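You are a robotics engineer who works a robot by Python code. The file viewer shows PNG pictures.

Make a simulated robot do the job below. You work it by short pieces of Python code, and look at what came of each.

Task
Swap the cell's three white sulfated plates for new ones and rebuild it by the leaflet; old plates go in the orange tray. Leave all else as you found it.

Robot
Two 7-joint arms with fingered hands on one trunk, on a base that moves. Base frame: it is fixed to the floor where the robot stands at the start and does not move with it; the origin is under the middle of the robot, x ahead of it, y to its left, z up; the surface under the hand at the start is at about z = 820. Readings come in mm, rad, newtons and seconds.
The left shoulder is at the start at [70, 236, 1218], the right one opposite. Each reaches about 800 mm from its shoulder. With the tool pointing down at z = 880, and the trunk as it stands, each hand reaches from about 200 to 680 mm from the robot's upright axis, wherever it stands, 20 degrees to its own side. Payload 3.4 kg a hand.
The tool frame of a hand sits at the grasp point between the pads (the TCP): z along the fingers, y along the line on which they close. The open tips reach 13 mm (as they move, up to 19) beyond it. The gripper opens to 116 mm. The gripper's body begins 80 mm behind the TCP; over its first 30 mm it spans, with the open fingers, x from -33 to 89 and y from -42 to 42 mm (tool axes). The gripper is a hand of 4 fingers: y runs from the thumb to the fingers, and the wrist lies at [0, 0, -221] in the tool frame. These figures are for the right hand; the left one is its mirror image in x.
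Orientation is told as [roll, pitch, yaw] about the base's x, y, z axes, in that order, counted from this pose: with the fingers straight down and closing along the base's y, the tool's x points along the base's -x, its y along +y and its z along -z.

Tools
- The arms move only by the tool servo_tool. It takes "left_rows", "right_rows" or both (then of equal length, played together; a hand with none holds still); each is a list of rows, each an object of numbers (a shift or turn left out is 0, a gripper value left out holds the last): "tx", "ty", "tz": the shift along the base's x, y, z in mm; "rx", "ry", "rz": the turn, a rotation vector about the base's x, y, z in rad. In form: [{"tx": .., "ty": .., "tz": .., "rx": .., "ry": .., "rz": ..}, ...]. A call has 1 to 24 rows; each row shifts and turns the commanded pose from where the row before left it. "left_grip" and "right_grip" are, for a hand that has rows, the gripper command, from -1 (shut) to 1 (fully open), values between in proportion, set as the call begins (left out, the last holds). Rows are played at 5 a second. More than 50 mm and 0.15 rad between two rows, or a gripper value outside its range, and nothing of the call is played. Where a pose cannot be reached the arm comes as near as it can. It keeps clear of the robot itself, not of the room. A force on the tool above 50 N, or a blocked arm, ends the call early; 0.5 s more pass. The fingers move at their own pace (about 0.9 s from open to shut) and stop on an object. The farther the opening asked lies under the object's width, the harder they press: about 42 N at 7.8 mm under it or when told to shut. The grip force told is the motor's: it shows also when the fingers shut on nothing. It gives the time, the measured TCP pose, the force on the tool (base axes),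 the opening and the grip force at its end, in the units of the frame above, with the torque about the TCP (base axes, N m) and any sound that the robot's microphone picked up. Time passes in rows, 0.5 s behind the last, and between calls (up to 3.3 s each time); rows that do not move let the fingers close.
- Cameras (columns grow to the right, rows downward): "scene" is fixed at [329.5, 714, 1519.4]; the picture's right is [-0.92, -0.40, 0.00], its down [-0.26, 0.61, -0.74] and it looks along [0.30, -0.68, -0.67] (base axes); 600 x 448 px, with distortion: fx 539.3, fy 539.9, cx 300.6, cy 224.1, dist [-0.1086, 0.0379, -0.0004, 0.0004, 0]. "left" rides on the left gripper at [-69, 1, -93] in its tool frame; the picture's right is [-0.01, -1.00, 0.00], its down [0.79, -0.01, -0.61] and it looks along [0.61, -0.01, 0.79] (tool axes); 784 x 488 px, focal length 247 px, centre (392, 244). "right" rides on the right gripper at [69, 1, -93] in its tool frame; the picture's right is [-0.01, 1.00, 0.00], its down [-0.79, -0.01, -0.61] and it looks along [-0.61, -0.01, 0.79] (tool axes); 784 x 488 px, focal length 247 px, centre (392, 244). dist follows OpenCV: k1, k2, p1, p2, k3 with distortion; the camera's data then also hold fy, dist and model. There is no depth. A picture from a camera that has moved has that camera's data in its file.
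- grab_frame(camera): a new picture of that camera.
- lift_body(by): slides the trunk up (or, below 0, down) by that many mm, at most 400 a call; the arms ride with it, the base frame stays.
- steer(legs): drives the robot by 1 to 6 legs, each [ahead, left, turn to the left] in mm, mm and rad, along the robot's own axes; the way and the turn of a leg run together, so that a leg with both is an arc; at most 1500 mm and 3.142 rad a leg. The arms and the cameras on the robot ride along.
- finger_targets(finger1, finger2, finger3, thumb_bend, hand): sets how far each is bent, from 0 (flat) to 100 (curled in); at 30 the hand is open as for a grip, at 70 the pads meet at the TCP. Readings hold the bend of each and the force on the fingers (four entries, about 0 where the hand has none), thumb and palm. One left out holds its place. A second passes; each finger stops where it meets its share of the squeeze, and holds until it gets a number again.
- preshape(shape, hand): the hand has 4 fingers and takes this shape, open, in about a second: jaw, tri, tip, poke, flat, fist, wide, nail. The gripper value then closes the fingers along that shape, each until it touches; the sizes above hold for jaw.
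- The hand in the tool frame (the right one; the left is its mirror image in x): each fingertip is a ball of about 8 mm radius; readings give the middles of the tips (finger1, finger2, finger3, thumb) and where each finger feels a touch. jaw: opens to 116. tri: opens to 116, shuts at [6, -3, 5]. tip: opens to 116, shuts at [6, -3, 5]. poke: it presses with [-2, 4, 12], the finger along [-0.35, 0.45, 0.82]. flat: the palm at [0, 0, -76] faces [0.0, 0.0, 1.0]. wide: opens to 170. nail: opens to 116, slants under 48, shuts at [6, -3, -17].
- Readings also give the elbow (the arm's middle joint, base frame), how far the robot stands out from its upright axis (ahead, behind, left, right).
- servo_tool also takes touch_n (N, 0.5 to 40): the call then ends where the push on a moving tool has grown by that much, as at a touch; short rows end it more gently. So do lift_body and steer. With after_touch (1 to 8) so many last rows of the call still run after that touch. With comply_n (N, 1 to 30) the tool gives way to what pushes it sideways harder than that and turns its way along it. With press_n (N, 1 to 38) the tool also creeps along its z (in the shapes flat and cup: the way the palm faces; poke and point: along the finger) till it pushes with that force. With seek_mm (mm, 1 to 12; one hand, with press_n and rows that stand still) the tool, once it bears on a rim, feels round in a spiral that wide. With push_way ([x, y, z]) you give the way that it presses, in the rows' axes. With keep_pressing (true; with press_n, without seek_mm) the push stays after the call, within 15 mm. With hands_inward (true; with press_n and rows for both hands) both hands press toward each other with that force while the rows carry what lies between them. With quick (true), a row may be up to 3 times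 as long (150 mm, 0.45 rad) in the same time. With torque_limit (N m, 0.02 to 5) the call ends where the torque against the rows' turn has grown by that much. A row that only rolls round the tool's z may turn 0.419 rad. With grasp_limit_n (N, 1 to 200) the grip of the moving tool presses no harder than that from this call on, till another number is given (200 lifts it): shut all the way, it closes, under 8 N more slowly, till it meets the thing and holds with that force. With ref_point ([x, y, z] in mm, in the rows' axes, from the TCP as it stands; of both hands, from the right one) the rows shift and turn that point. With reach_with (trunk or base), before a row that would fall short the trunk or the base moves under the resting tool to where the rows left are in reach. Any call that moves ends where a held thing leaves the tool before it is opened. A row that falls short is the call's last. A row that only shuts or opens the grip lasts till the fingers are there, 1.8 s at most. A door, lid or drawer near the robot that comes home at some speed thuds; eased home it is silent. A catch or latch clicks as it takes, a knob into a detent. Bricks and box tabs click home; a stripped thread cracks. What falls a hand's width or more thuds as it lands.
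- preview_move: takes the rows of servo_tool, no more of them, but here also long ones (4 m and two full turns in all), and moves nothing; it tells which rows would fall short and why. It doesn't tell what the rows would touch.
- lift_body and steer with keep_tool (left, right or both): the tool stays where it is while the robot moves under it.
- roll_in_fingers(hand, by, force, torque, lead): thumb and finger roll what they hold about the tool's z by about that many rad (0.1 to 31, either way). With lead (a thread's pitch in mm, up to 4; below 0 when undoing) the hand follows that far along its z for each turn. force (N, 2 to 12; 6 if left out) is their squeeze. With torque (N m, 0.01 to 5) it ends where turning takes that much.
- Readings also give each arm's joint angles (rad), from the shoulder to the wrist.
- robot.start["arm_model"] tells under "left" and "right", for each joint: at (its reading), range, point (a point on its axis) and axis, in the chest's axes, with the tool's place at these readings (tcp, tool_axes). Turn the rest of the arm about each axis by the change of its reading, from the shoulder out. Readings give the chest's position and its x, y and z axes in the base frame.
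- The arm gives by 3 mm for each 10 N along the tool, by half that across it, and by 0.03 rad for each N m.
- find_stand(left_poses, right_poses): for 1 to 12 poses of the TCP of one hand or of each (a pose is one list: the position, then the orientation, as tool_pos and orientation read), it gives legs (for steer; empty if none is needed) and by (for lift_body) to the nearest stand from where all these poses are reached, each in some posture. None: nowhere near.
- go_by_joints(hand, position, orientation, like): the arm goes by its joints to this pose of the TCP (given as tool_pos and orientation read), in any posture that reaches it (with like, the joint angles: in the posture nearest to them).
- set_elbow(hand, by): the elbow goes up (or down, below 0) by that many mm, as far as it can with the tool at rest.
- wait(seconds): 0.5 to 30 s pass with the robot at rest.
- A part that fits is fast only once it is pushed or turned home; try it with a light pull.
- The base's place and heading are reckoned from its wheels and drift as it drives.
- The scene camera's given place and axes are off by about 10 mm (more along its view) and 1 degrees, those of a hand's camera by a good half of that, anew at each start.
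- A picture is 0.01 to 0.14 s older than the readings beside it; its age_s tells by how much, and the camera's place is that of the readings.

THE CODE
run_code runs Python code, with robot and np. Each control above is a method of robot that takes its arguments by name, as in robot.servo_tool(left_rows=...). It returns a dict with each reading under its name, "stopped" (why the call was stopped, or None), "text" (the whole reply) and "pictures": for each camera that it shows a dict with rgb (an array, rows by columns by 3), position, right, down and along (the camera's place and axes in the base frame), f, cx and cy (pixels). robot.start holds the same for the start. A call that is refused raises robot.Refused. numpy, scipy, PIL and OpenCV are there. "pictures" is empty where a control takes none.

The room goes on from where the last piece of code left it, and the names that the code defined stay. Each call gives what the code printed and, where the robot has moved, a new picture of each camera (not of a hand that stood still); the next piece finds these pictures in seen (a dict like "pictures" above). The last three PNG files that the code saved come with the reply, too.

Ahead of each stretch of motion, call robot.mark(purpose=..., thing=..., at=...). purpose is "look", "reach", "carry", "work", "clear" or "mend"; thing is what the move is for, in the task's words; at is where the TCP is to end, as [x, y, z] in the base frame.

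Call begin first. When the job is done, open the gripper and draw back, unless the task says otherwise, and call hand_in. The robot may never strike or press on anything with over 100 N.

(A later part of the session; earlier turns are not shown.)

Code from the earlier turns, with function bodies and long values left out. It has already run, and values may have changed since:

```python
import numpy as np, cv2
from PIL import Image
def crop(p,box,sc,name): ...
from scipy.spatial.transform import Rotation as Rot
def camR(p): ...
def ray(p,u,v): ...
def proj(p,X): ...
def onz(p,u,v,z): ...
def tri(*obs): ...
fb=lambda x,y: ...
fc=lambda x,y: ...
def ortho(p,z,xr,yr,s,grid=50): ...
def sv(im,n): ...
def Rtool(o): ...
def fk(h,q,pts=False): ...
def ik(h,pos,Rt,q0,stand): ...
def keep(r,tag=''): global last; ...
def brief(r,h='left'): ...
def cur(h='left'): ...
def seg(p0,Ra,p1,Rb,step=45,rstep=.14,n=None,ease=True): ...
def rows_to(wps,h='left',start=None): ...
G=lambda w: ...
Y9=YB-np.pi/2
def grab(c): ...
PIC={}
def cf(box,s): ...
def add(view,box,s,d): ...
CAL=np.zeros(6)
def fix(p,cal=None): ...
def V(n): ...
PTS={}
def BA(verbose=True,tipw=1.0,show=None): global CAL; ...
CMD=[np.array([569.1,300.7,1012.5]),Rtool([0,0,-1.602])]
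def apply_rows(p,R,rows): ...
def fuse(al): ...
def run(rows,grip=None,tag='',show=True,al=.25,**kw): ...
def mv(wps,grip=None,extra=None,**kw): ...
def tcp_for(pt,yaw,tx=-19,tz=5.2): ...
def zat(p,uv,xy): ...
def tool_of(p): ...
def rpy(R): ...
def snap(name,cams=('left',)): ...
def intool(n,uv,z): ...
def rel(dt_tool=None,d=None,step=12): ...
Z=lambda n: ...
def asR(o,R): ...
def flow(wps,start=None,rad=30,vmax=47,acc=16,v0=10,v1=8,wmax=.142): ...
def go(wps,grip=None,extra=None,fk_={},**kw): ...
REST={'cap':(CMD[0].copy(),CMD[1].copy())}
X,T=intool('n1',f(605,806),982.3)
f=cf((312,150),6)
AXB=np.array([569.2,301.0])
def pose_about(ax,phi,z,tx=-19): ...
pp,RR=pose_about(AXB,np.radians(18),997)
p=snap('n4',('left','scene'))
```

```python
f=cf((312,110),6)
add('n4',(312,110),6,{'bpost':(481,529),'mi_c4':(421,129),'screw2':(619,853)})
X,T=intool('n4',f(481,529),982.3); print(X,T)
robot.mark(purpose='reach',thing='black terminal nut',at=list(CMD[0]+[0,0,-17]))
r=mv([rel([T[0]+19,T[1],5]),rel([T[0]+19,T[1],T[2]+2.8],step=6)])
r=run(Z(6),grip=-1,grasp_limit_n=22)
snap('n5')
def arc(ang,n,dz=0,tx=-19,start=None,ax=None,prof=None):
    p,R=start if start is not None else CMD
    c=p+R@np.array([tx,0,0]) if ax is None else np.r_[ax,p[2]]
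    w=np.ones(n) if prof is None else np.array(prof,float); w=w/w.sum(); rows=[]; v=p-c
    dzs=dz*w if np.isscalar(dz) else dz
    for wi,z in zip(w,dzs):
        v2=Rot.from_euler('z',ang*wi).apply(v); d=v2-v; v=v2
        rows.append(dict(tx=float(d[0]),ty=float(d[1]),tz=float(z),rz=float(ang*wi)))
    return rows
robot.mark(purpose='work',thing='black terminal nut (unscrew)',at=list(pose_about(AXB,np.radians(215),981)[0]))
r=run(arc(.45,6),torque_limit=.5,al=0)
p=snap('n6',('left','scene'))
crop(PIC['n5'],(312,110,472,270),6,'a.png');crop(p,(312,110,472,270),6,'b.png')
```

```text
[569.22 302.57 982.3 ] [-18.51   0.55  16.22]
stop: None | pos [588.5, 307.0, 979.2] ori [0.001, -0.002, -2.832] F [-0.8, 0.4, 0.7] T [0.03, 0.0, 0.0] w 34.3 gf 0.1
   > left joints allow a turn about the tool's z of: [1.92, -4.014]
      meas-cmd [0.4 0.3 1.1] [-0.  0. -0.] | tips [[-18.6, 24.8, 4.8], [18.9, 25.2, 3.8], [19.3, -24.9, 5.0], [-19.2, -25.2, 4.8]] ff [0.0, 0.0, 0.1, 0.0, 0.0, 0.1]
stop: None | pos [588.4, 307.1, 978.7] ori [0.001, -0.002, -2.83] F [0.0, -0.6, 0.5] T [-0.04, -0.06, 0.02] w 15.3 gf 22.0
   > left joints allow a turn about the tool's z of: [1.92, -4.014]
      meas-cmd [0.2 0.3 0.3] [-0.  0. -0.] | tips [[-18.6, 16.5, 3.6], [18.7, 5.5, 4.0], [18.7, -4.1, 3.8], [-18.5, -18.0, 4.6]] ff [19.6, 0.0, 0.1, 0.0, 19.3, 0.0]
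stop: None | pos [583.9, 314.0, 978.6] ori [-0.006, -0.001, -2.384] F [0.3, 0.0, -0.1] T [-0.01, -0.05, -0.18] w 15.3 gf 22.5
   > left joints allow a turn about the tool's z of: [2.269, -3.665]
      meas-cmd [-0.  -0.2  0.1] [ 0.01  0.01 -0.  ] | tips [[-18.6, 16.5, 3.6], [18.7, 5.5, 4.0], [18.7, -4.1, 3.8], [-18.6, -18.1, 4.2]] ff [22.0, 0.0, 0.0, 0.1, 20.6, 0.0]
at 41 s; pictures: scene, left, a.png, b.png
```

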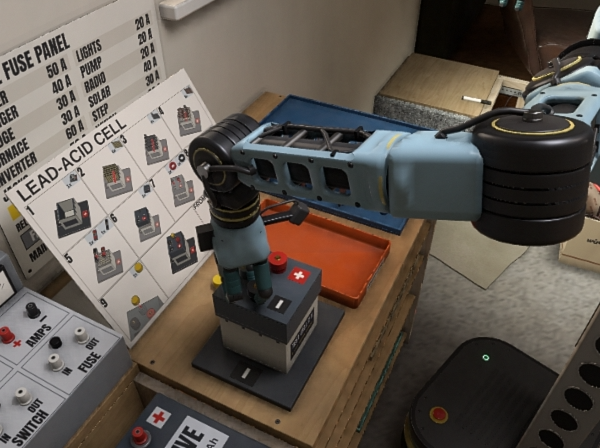

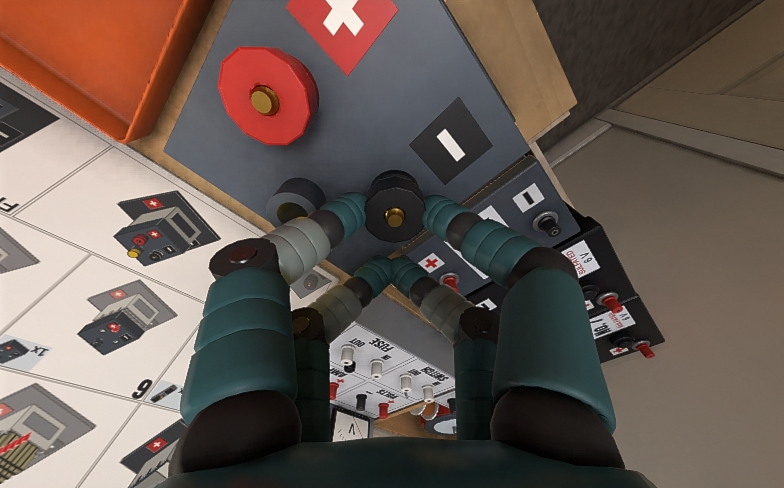

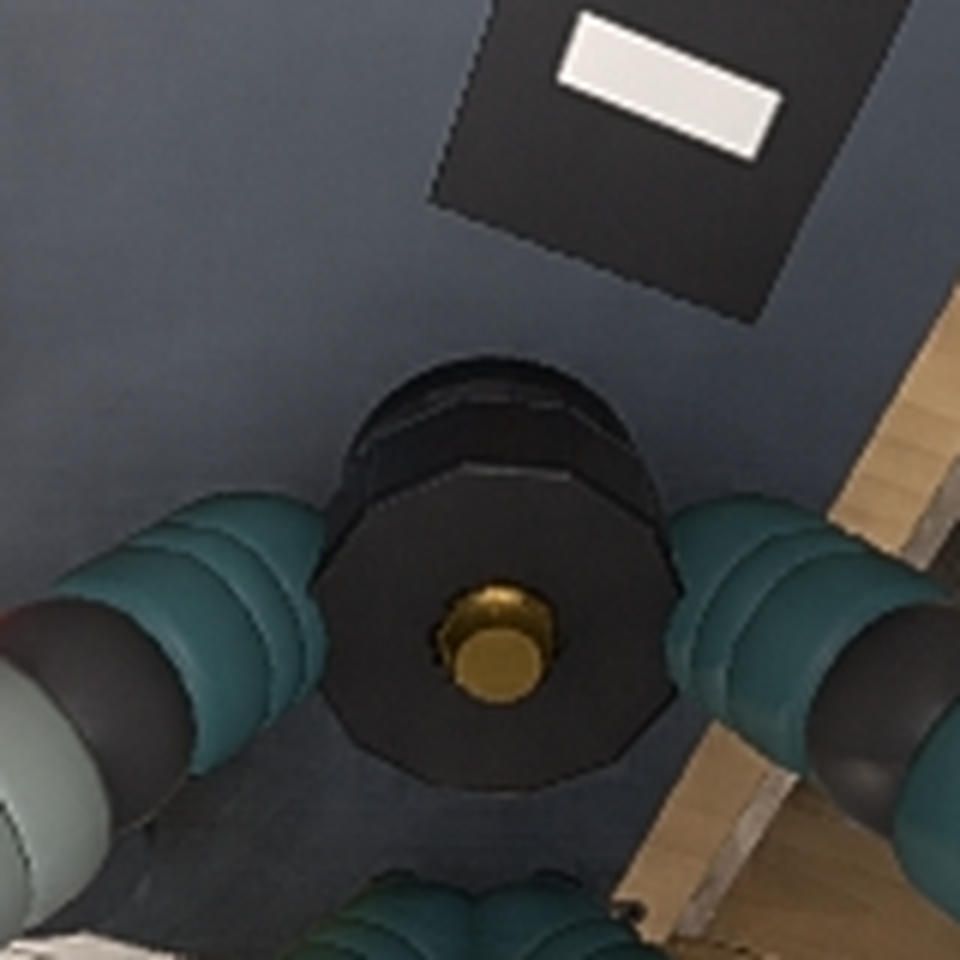

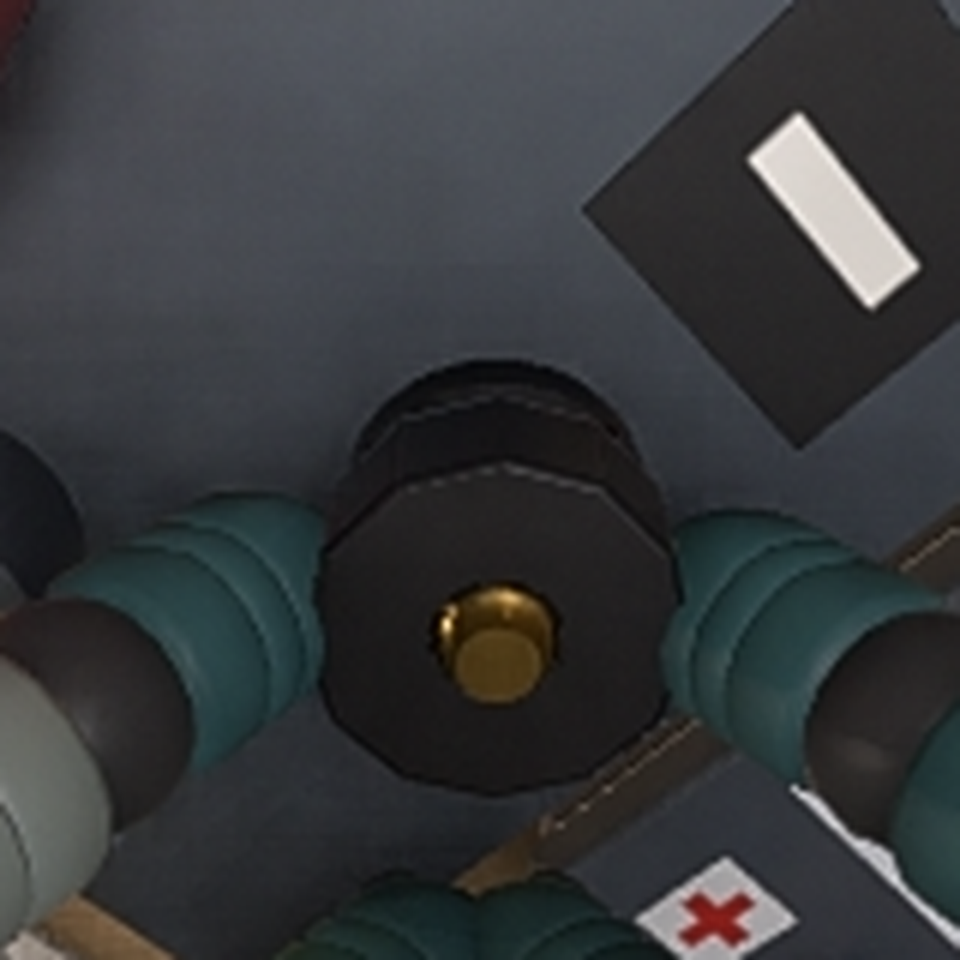

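```python
def phi_now(tx=-19):
    v=CMD[1]@np.array([1. if tx<0 else -1.,0,0]); return np.degrees(np.arctan2(v[1],v[0]))%360
print(phi_now())
r=run(arc(np.radians(214-phi_now()),21,dz=1.0),torque_limit=.5,al=0)
p=snap('n7',('left','scene'))
crop(p,(312,110,472,270),6,'b.png');crop(PIC['n7_scene'],(190,200,340,340),7,'c.png')
```

```text
43.66049597489847
stop: None | pos [554.2, 290.3, 978.3] ori [0.0, -0.002, 0.594] F [-0.3, 2.5, 0.8] T [0.01, 0.03, -0.02] w 15.4 gf 22.2
   > left joints allow a turn about the tool's z of: [5.411, -1.222]
      meas-cmd [-0.2 -0.1 -1.2] [ 0. -0.  0.] | tips [[-18.6, 16.5, 3.6], [18.7, 5.5, 4.0], [18.7, -4.1, 3.8], [-18.6, -18.1, 4.2]] ff [21.5, 0.0, 0.0, 0.0, 20.2, 0.0]
at 46 s; pictures: scene, left, b.png, c.png
```

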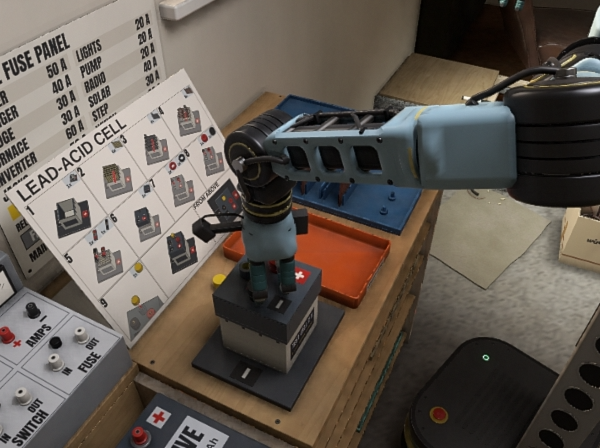

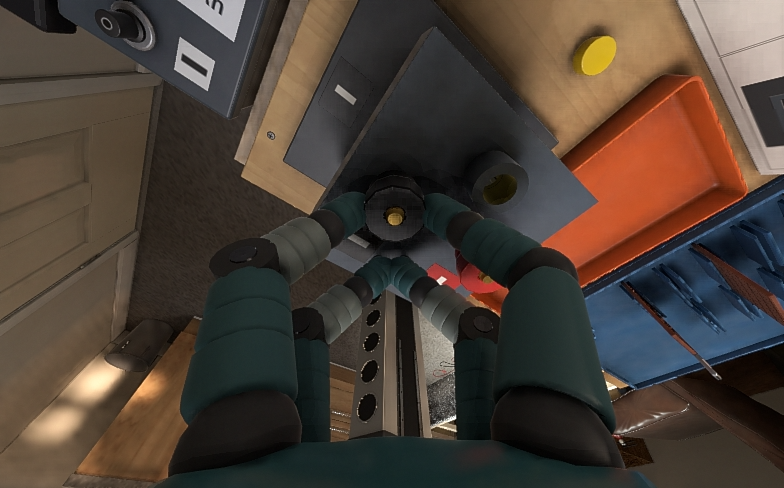

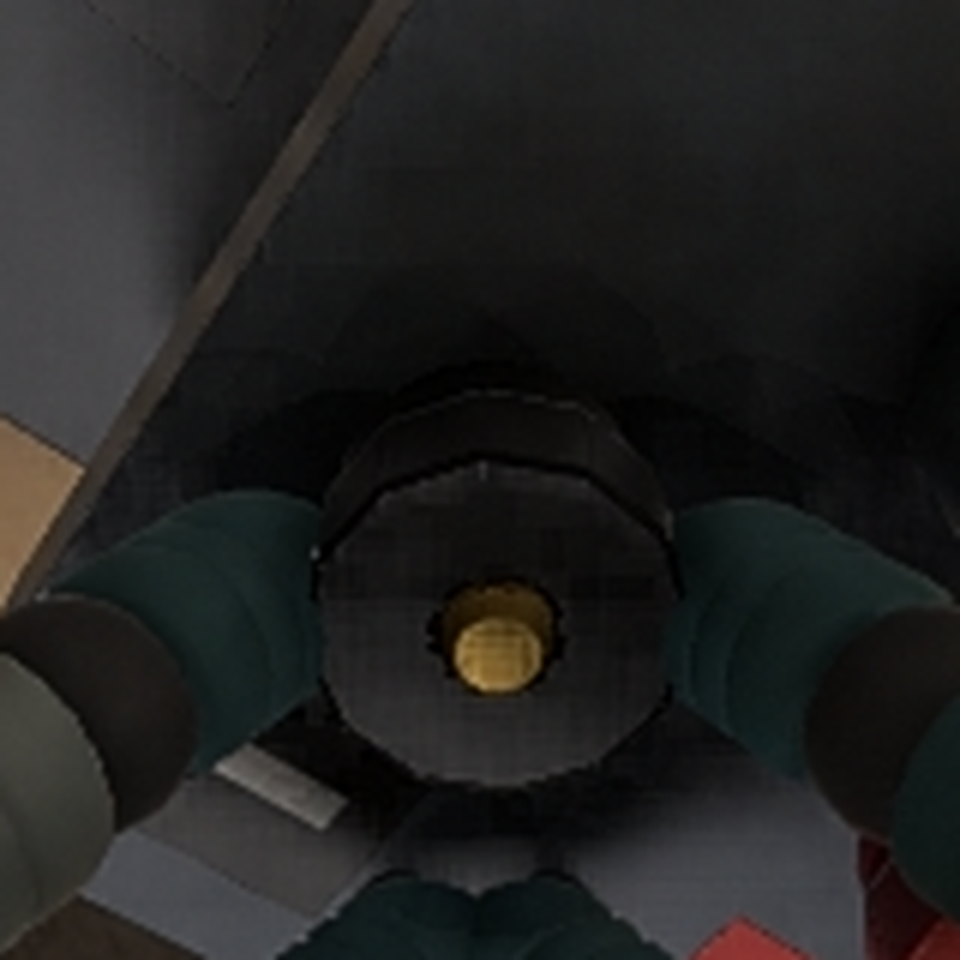

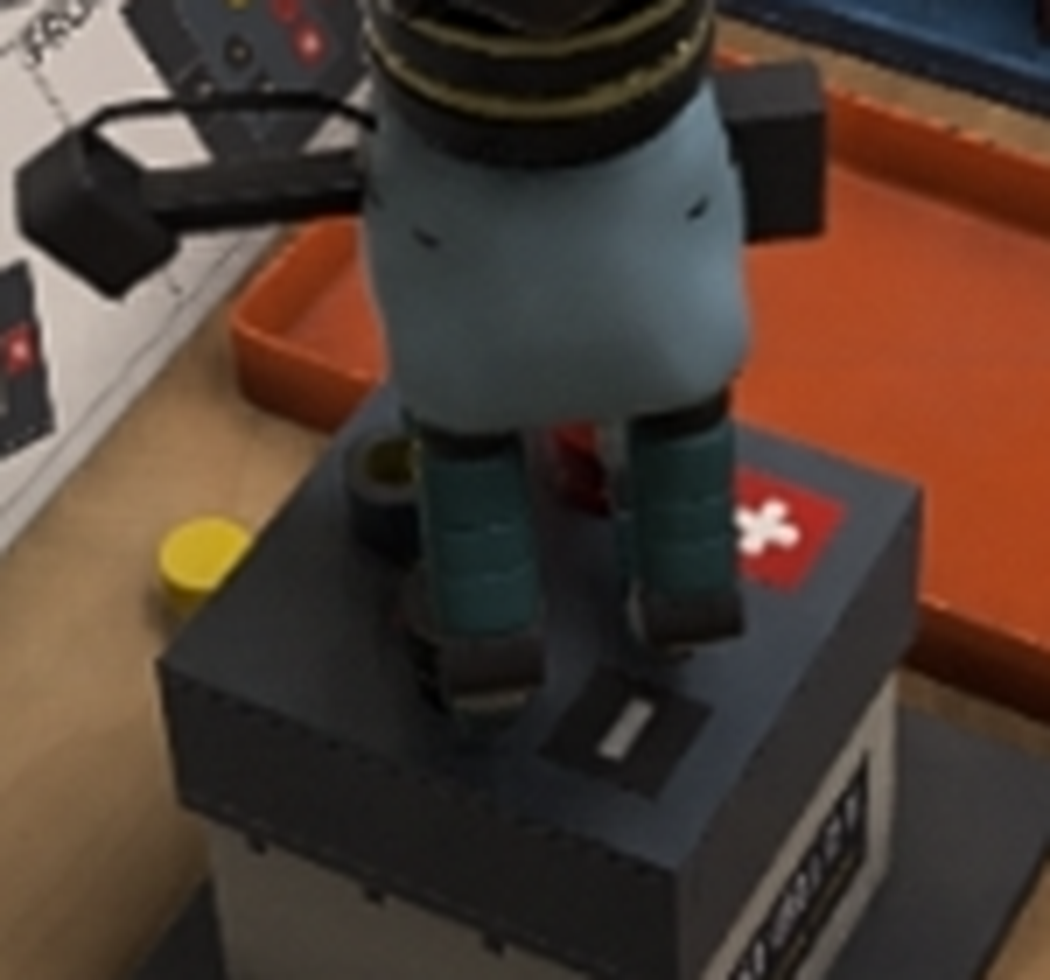

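```python
def stroke_back(ang,tx=-19,lift=5,dz=0,w=35,n=12):
    prof=[.45,.85]+[1]*(n-4)+[.85,.45]
    dzs=np.zeros(n); dzs[0]=lift*.6; dzs[1]=lift*.4; dzs[-2]=-(lift-dz)*.4; dzs[-1]=-(lift-dz)*.6
    return run(Z(2)+arc(ang,n,dz=dzs,tx=tx,prof=prof),grip=G(w),quick=True,al=0,show=False)
def grip_nut(N=16): return run(Z(5),grip=-1,grasp_limit_n=N,al=0,show=False)
def short(r,t=''): print(t,r['stopped'],r['left_tool_pos'],'cmd',CMD[0].round(1),'F',r['left_wrist_force'],'Tz',r['left_torque'][2],'ff',r['left_finger forces'],[l for l in r['text'].split('\n') if 'heard' in l])
ST=np.radians(196)
short(stroke_back(-ST),'back'); snap('n8')
short(grip_nut(),'grip'); snap('n9')
dz=np.full(24,1.0/24); dz[-4:]+=.4
short(run(arc(ST,24,dz=dz),al=0,show=False),'turn')
p=snap('n10')
ims=[np.array(Image.fromarray(PIC[k]['rgb']).crop((342,150,442,260)).resize((600,660),Image.LANCZOS)) for k in ('n5','n8','n9','n10')]
sv(np.vstack([np.hstack(ims[:2]),np.hstack(ims[2:])]),'a.png')
```

```text
back None [588.8, 307.3, 978.4] cmd [588.2 306.9 979.5] F [0.6, 0.2, -0.3] Tz -0.02 ff [0.0, 0.1, 0.0, 0.0, 0.0, 0.1] []
grip None [588.9, 307.4, 978.2] cmd [588.2 306.9 979.5] F [-0.6, -0.1, -0.3] Tz 0.0 ff [4.5, 0.1, 0.1, 0.0, 4.7, 0.0] []
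turn None [554.8, 290.2, 979.6] cmd [554.4 290.4 982.1] F [0.8, -0.2, -2.1] Tz 0.0 ff [13.8, 0.1, 0.0, 0.0, 13.7, 0.0] []
at 58 s; pictures: scene, a.png
```

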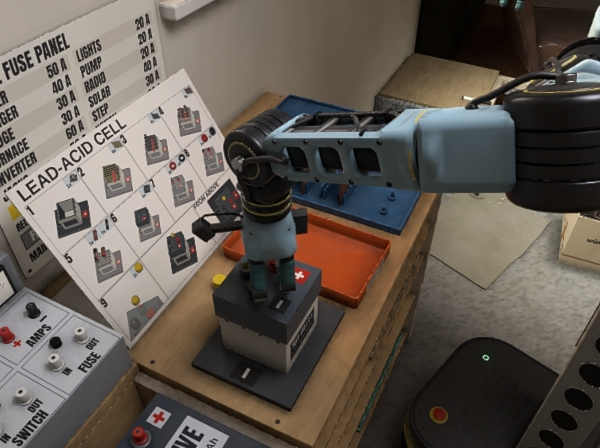

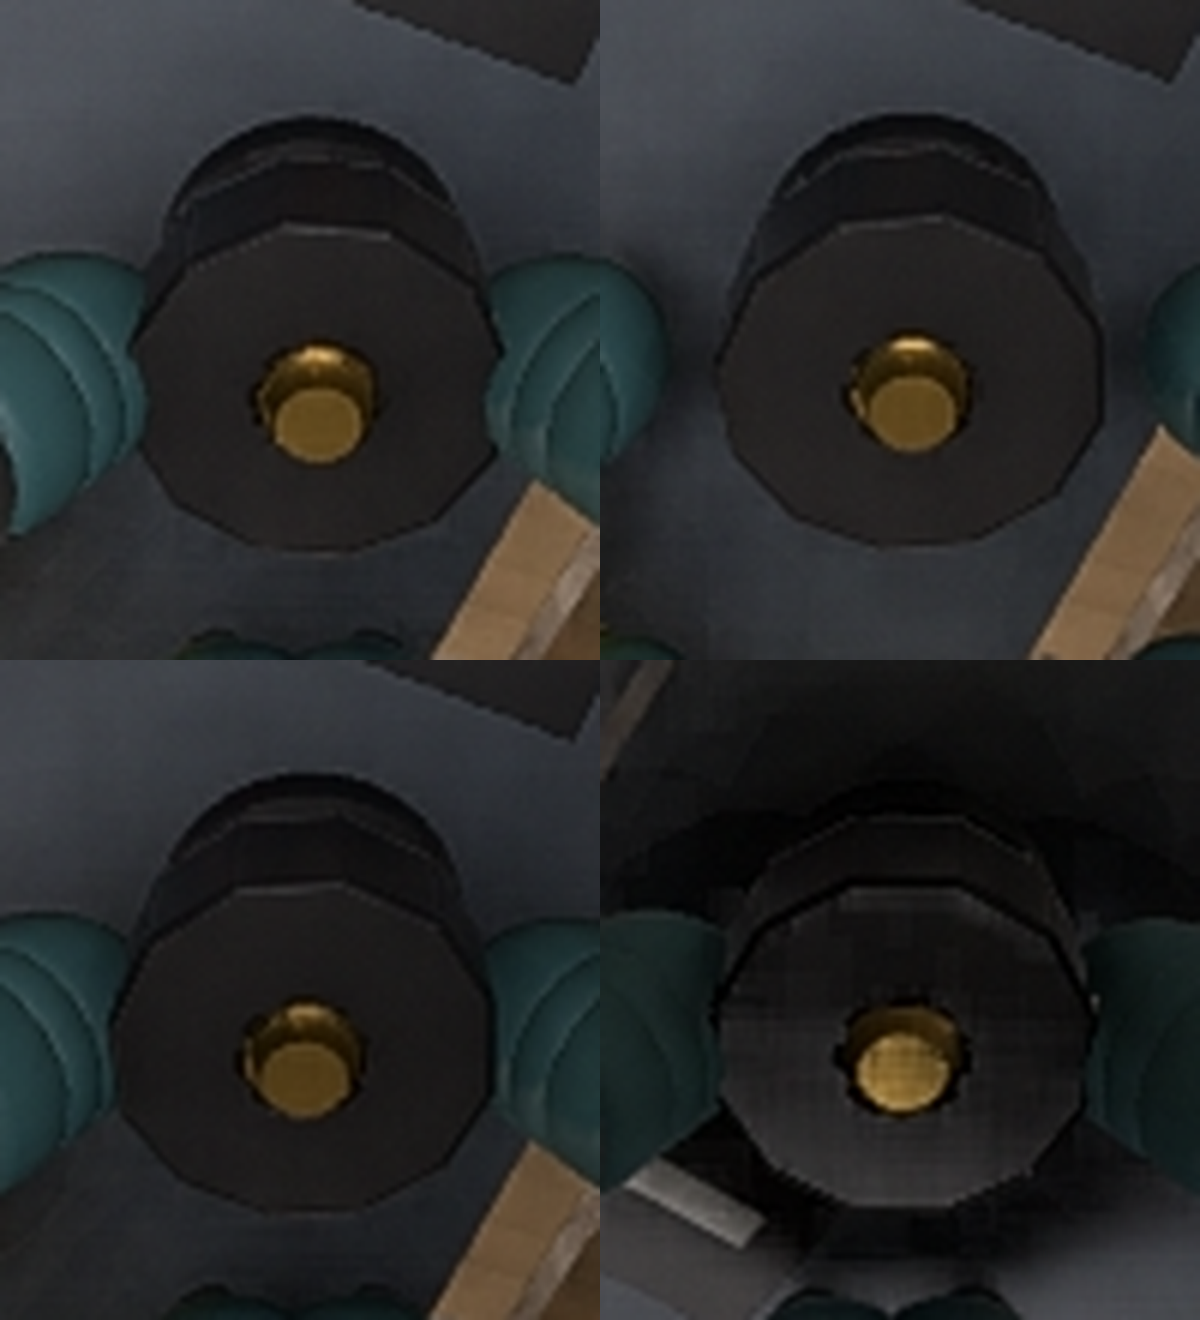

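```python
def tile(names,box=(342,150,442,260),s=4,cols=3,out='a.png'):
    ims=[np.array(Image.fromarray(PIC[k]['rgb']).crop(box).resize((int((box[2]-box[0])*s),int((box[3]-box[1])*s)),Image.LANCZOS)) for k in names]
    while len(ims)%cols: ims.append(np.zeros_like(ims[0]))
    sv(np.vstack([np.hstack(ims[i:i+cols]) for i in range(0,len(ims),cols)]),out)
def undo_stroke(zg,tx=-19,ST=np.radians(196),pull=3.2,n=18):
    r=stroke_back(-ST,tx=tx,dz=zg-CMD[0][2],lift=max(3,5+zg-CMD[0][2]))
    if r['stopped']: return r
    r=grip_nut(18)
    dz=np.full(n,.7/n); dz[-4:]+=pull/4
    return run(arc(ST,n,dz=dz,tx=tx,prof=[.5,.85]+[1]*(n-4)+[.85,.5]),quick=True,al=0,show=False)
names=[];zg=980.3
for i in range(3):
    r=undo_stroke(zg); short(r,f'stroke{i+3}'); snap(f'u{i}'); names.append(f'u{i}'); zg+=.68
    if r['stopped'] or r['left_wrist_force'][2]>-2.0: break
tile(['n10']+names,cols=2,s=5)
```

```text
stroke3 None [553.9, 291.2, 979.0] cmd [554.4 290.4 984.2] F [-0.6, 0.4, -3.0] Tz -0.03 ff [15.6, 0.1, 0.1, 0.0, 14.8, 0.0] []
stroke4 None [553.9, 289.2, 980.2] cmd [554.4 290.4 984.9] F [0.0, -0.3, -2.1] Tz -0.06 ff [15.6, 0.1, 0.1, 0.0, 15.8, 0.0] []
stroke5 None [554.4, 290.7, 979.7] cmd [554.4 290.4 985.6] F [-0.4, -0.2, -4.0] Tz -0.04 ff [16.0, 0.1, 0.0, 0.1, 15.7, 0.0] []
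at 88 s; pictures: scene, a.png
```

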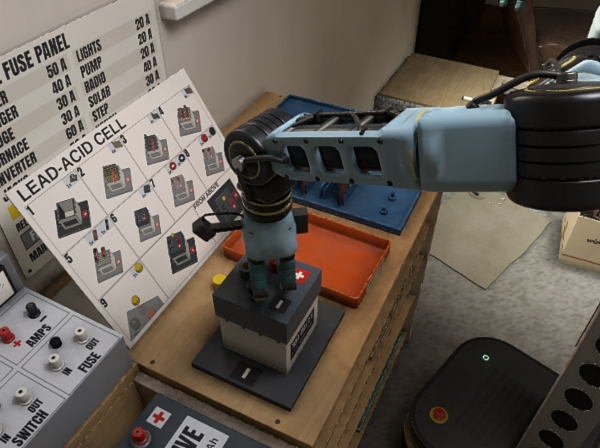

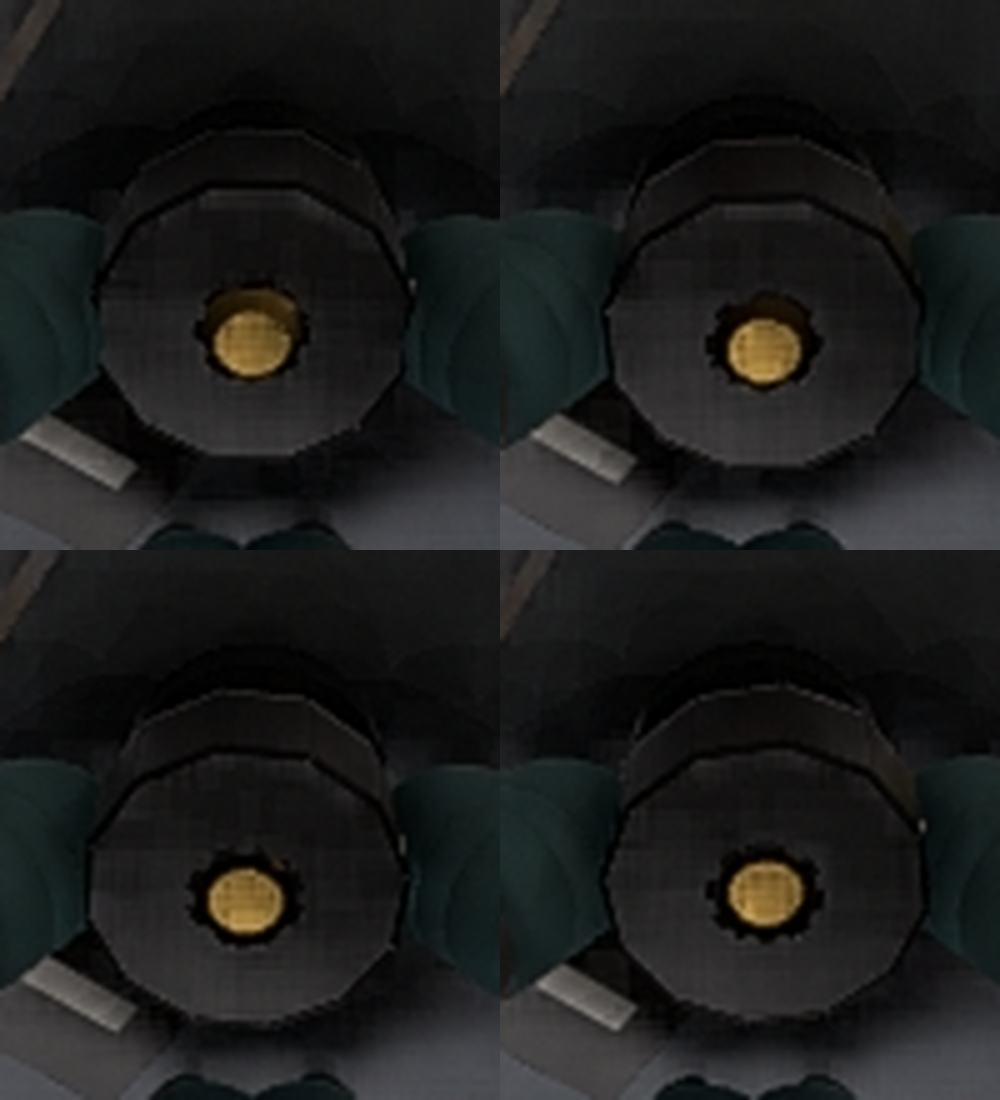

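```python
def undo_stroke(zg,tx=-19,ST=np.radians(196),pull=3.2,n=18):
    CMD[0][2]=last['left_tool_pos'][2]+.5
    r=stroke_back(-ST,tx=tx,dz=zg-CMD[0][2],lift=max(3,4+zg-CMD[0][2])); short(r,'   back')
    if r['stopped']: return r
    r=grip_nut(18); CMD[0][2]=last['left_tool_pos'][2]
    dz=np.full(n,.7/n); dz[-4:]+=pull/4
    return run(arc(ST,n,dz=dz,tx=tx,prof=[.5,.85]+[1]*(n-4)+[.85,.5]),quick=True,al=0,show=False)
names=[];zg=982.5
for i in range(3,5):
    r=undo_stroke(zg); short(r,f'stroke{i+3}'); snap(f'u{i}'); names.append(f'u{i}'); zg+=.68
    if r['stopped'] or r['left_wrist_force'][2]>-1.8: break
tile(['u2']+names,cols=2,s=5)
```

```text
back None [586.4, 306.6, 984.4] cmd [588.2 306.9 982.5] F [0.4, -0.3, -0.5] Tz -0.01 ff [0.0, 0.0, 0.1, 0.0, 0.0, 0.1] []
stroke6 None [554.9, 289.8, 985.5] cmd [554.4 290.4 988. ] F [-0.7, 1.1, -4.0] Tz 0.0 ff [16.1, 0.0, 0.0, 0.1, 15.1, 0.1] []
   back None [585.2, 306.4, 984.8] cmd [588.2 306.9 983.2] F [-0.1, 0.3, 0.2] Tz 0.0 ff [0.0, 0.0, 0.0, 0.0, 0.0, 0.1] []
stroke7 None [553.0, 289.8, 985.5] cmd [554.4 290.4 986.7] F [0.1, 0.9, -2.9] Tz 0.0 ff [15.2, 0.0, 0.1, 0.1, 14.1, 0.0] []
at 109 s; pictures: scene, left, a.png
```

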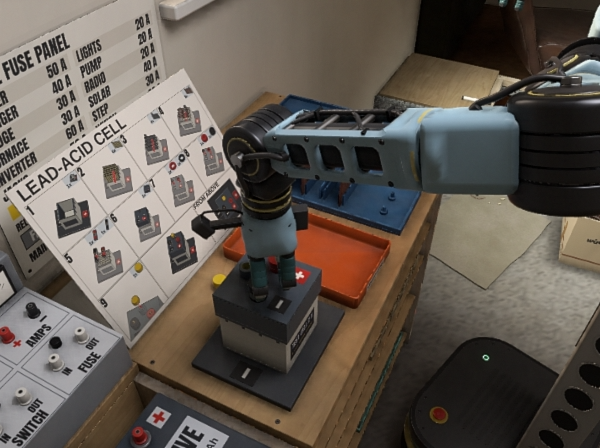

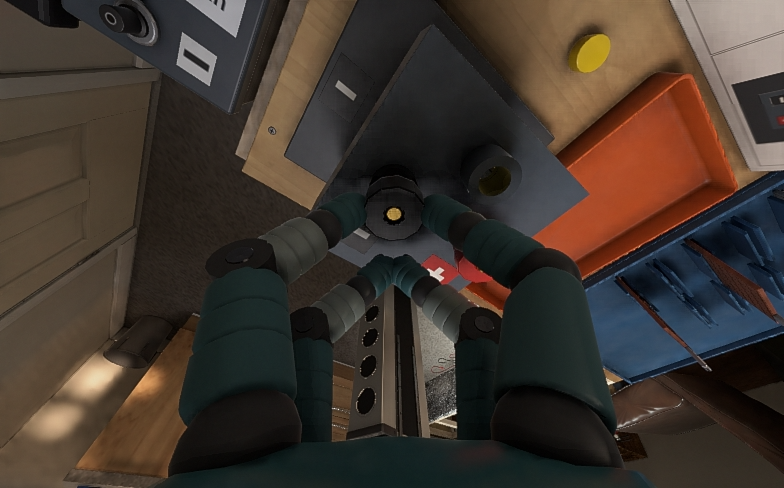

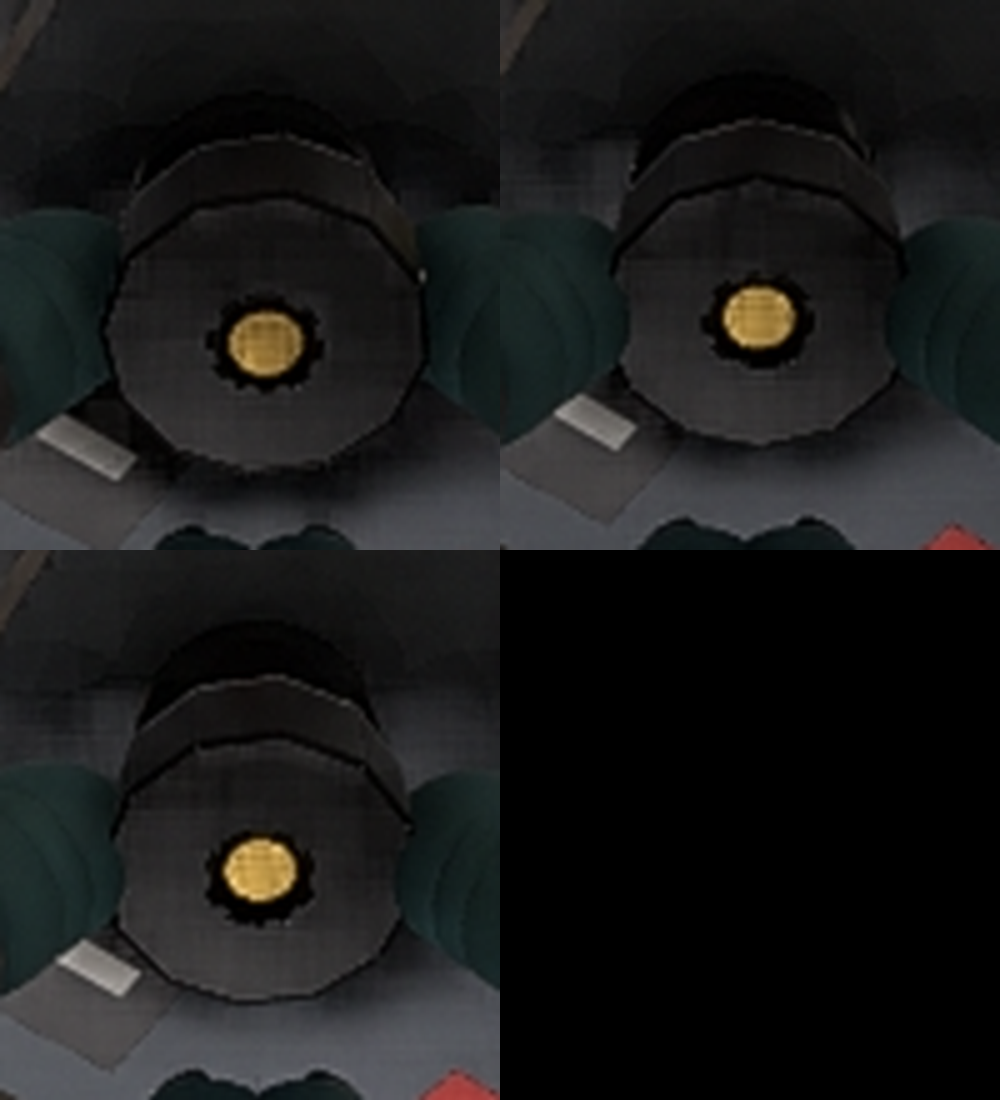

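```python
AXB=np.array([569.6,301.1])
def sync(): fuse(1.)
def swing(ax,phi,z,tx=-19,lift=4,w=35,wmax=.33,pre=2):
    # open and swing to angle phi (deg, unwrapped near the present one), ending centred on ax at height z
    ang=np.radians(phi-PHI[0]); n=int(np.ceil(abs(ang)/wmax+1.4)); prof=np.array([.45,.85]+[1]*(n-4)+[.85,.45])
    p0=CMD[0]+CMD[1]@np.array([tx,0,0]); top=max(z,CMD[0][2])+lift
    dzs=np.zeros(n); dzs[0]=(top-CMD[0][2])*.6; dzs[1]=(top-CMD[0][2])*.4; dzs[-2]=(z-top)*.5; dzs[-1]=(z-top)*.5
    rows=arc(ang,n,dz=dzs,tx=tx,prof=prof); e=np.array(ax)-p0[:2]
    Rend=Rot.from_euler('z',ang).as_matrix()@CMD[1]; yaw=np.radians(phi)-(np.pi if tx<0 else 0)
    dv=Rot.from_matrix(Rtool([0,0,yaw])@Rend.T).as_rotvec()
    for w_ in rows: w_['tx']+=float(e[0]/n); w_['ty']+=float(e[1]/n); w_['rz']+=float(dv[2]/n)
    PHI[0]=phi
    return run(Z(pre)+rows,grip=G(w),quick=True,al=0,show=False)
def turn(phi,dz,tx=-19,pull=0,wmax=.24,**kw):
    ang=np.radians(phi-PHI[0]); n=int(np.ceil(abs(ang)/wmax+1.3)); dzs=np.full(n,dz/n); dzs[-4:]+=pull/4; PHI[0]=phi
    return run(arc(ang,n,dz=dzs,tx=tx,prof=[.5,.85]+[1]*(n-4)+[.85,.5]),quick=True,al=0,show=False,**kw)
PHI=[214.]
def undo(ax,a,b,zg,tx=-19):
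    fuse(.7); CMD[0][2]=last['left_tool_pos'][2]+1.0
    r=swing(ax,a,zg,tx=tx); short(r,'   back')
    if r['stopped']: return r
    r=grip_nut(18); fuse(.7)
    return turn(b,1.25*(b-a)/360,tx=tx,pull=3.2)
names=[];zg=984.2
for i in range(5,8):
    r=undo(AXB,16,215,zg); short(r,f'stroke{i+3}'); snap(f'u{i}'); names.append(f'u{i}'); zg+=.7
    if r['stopped'] or r['left_wrist_force'][2]>-1.8: break
tile(['u4']+names,cols=2,s=5)
```

```text
back None [586.7, 306.5, 985.7] cmd [587.8 306.4 984.2] F [0.0, -0.2, -0.9] Tz -0.02 ff [0.1, 0.0, 0.0, 0.0, 0.1, 0.0] []
stroke8 None [553.0, 289.1, 986.8] cmd [553.1 290.6 988.8] F [0.8, 0.6, -0.2] Tz -0.02 ff [17.4, 0.0, 0.0, 0.1, 17.9, 0.1] []
at 119 s; pictures: scene, left, a.png
```

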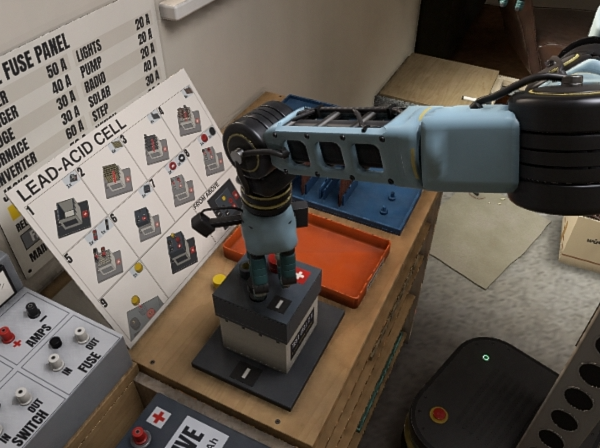

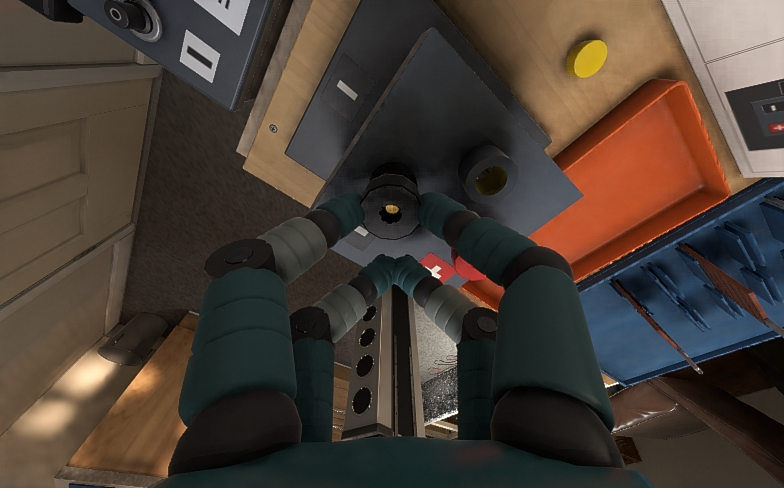

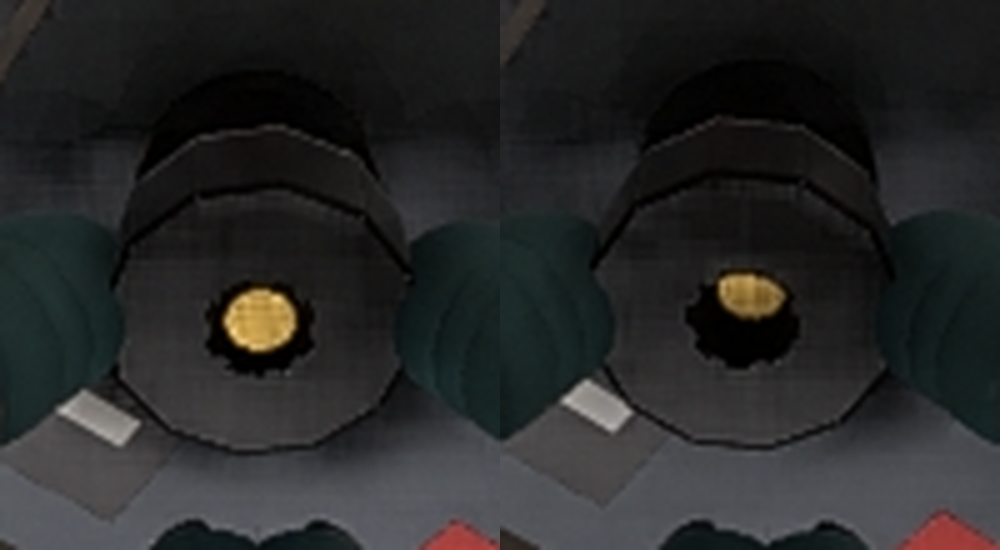

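```python
robot.mark(purpose='carry',thing='black terminal nut (to the bench behind the cell)',at=[706,352,833])
fuse(.7)
r=mv([rel(d=[0,0,16],step=4)],touch_n=5)
snap('bn1')
if not r['stopped']:
    r=go([(CMD[0]+[0,0,18],None),([700,350,1015],Y9+.2),([706,352,930],Y9),([706,352,848],Y9)])
    p=snap('bn2',('left','scene'))
    tile(['bn1','bn2'],box=(322,120,462,270),s=4.5,cols=2)
```

```text
stop: None | pos [554.0, 288.6, 1004.2] ori [0.003, 0.003, 0.617] F [0.2, 0.2, 0.3] T [-0.01, 0.03, -0.01] w 13.4 gf 17.9
   > left joints allow a turn about the tool's z of: [5.411, -0.524]
      meas-cmd [ 1.  -0.9  0.8] [0. 0. 0.] | tips [[-18.9, 18.2, 5.0], [19.3, 3.7, 3.7], [18.7, -6.2, 3.9], [-18.9, -17.4, 4.3]] ff [17.6, 0.1, 0.1, 0.0, 17.7, 0.0]
stop: None | pos [706.5, 352.8, 847.0] ori [-0.001, -0.002, -1.602] F [0.4, 0.1, -0.1] T [0.02, -0.03, 0.0] w 13.4 gf 18.2
   > left joints allow a turn about the tool's z of: [2.793, -3.142]
      meas-cmd [ 0.5  0.8 -1. ] [-0.  0.  0.] | tips [[-19.4, 18.0, 4.2], [19.3, 3.7, 3.7], [18.7, -6.2, 3.9], [-18.4, -16.9, 3.6]] ff [17.3, 0.1, 0.0, 0.1, 17.2, 0.1]
at 125 s; pictures: scene, left, a.png
```

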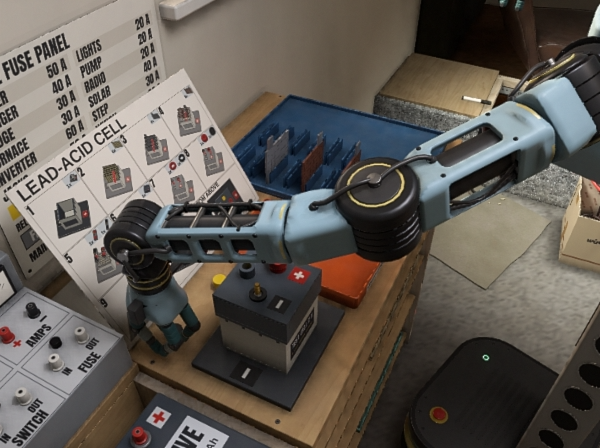

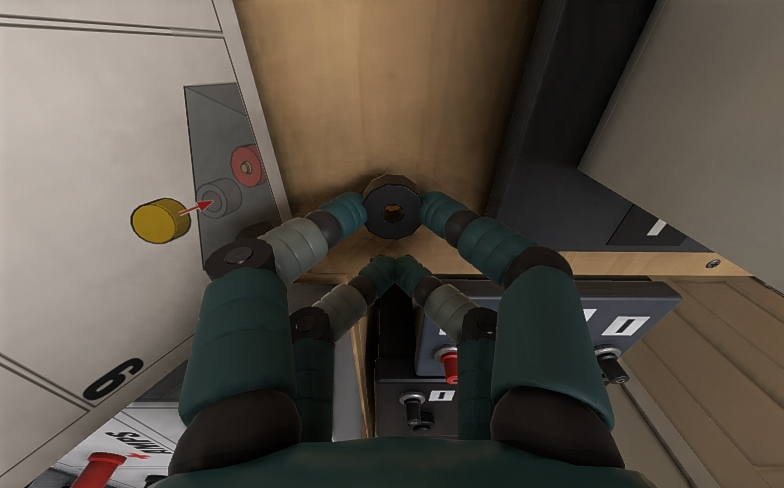

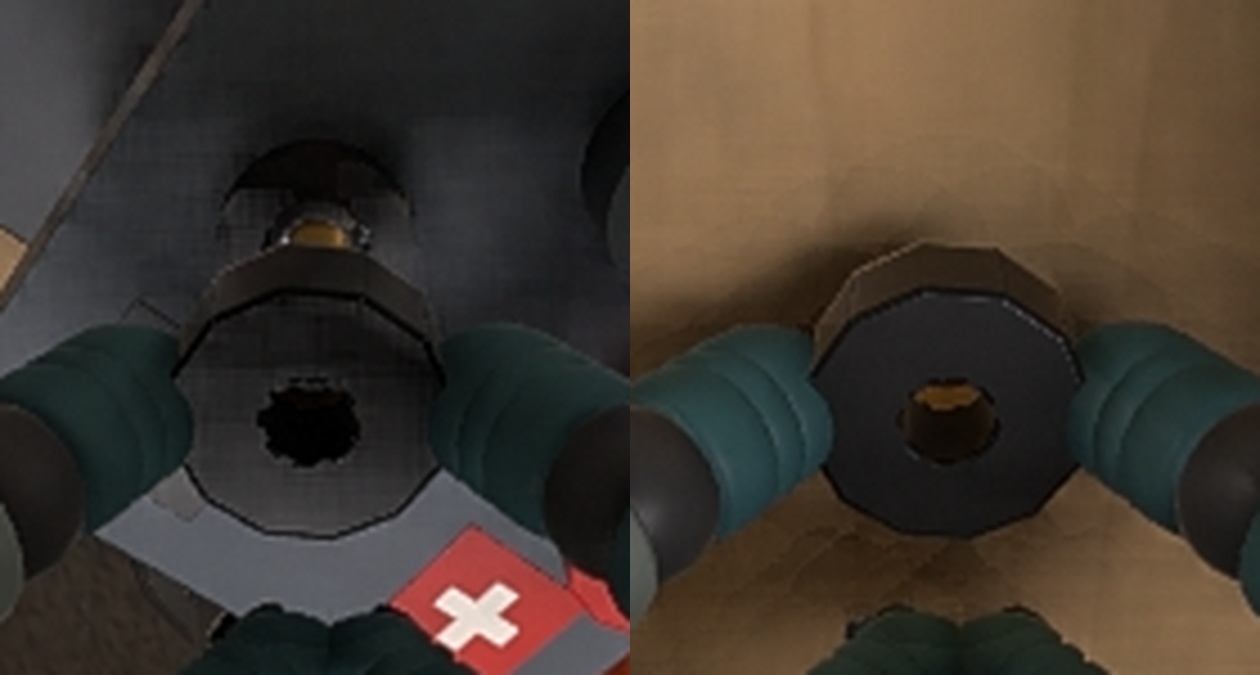

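```python
r=mv([rel(d=[0,0,-8],step=4),rel(d=[0,0,-20],step=2)],touch_n=2)
REST['bnut']=(CMD[0].copy(),CMD[1].copy()); snap('bn3')
if r['stopped']:
    robot.mark(purpose='clear',thing='black terminal nut',at=list(CMD[0]+[0,0,50]))
    r=run(Z(3)+flow([(CMD[0]+[0,0,50],None)],v1=25),grip=G(37))
    snap('bn4')
    AXR=np.array([567.2,241.4])
    pp,RR=pose_about(AXR,np.radians(-220),998,tx=19)
    robot.mark(purpose='reach',thing='red terminal nut',at=list(pose_about(AXR,np.radians(-220),980,tx=19)[0]))
    r=go([([703,345,960],Y9),([695,335,1022],Y9-.5),(pp+[0,0,22],RR),(pp,RR)],fk_=dict(v0=25))
    p=snap('r1',('left','scene'))
    crop(PIC['bn4'],(292,60,492,260),4,'a.png');crop(p,(302,140,482,320),6,'b.png')
```

```text
stop: stopped in row 7 (left hand): the force on the tool changed by as much as was asked; the commanded pose now lies on the row's line, as far along as the tool got | pos [707.3, 352.4, 834.2] ori [-0.002, -0.004, -1.602] F [0.4, 0.4, 1.5] T [0.04, 0.0, 0.0] w 13.2 gf 17.9
   > left joints allow a turn about the tool's z of: [2.618, -3.316]
   > stopped in row 7 (left hand): the force on the tool changed by as much as was asked; the commanded pose now lies on the row's line, as far along as the tool got
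      meas-cmd [1.2 0.2 6.5] [-0.  0.  0.] | tips [[-19.4, 18.0, 4.2], [19.3, 3.7, 3.7], [18.7, -6.2, 3.9], [-18.4, -16.9, 3.6]] ff [17.6, 0.1, 0.0, 0.0, 17.9, 0.1]
stop: None | pos [707.4, 353.0, 885.3] ori [-0.001, -0.002, -1.602] F [-0.1, -0.5, 0.7] T [0.0, 0.06, 0.01] w 36.5 gf 0.0
   > left joints allow a turn about the tool's z of: [2.793, -3.142]
      meas-cmd [0.1 0.6 1.1] [ 0. -0.  0.] | tips [[-19.2, 26.9, 4.9], [19.0, 27.6, 5.6], [19.1, -25.2, 5.2], [-19.1, -26.8, 4.8]] ff [0.0, 0.0, 0.1, 0.1, 0.0, 0.0]
stop: None | pos [552.8, 253.7, 997.4] ori [-0.004, 0.001, 2.438] F [-0.2, -0.7, 0.7] T [0.0, -0.01, 0.03] w 36.6 gf 0.2
   > left joints allow a turn about the tool's z of: [1.047, -5.411]
      meas-cmd [ 0.2  0.1 -0.6] [ 0.   -0.   -0.01] | tips [[-19.2, 26.9, 4.9], [19.0, 27.6, 5.6], [19.1, -25.2, 5.2], [-19.1, -26.8, 4.8]] ff [0.0, 0.0, 0.1, 0.1, 0.0, 0.1]
at 134 s; pictures: scene, left, a.png, b.png
```

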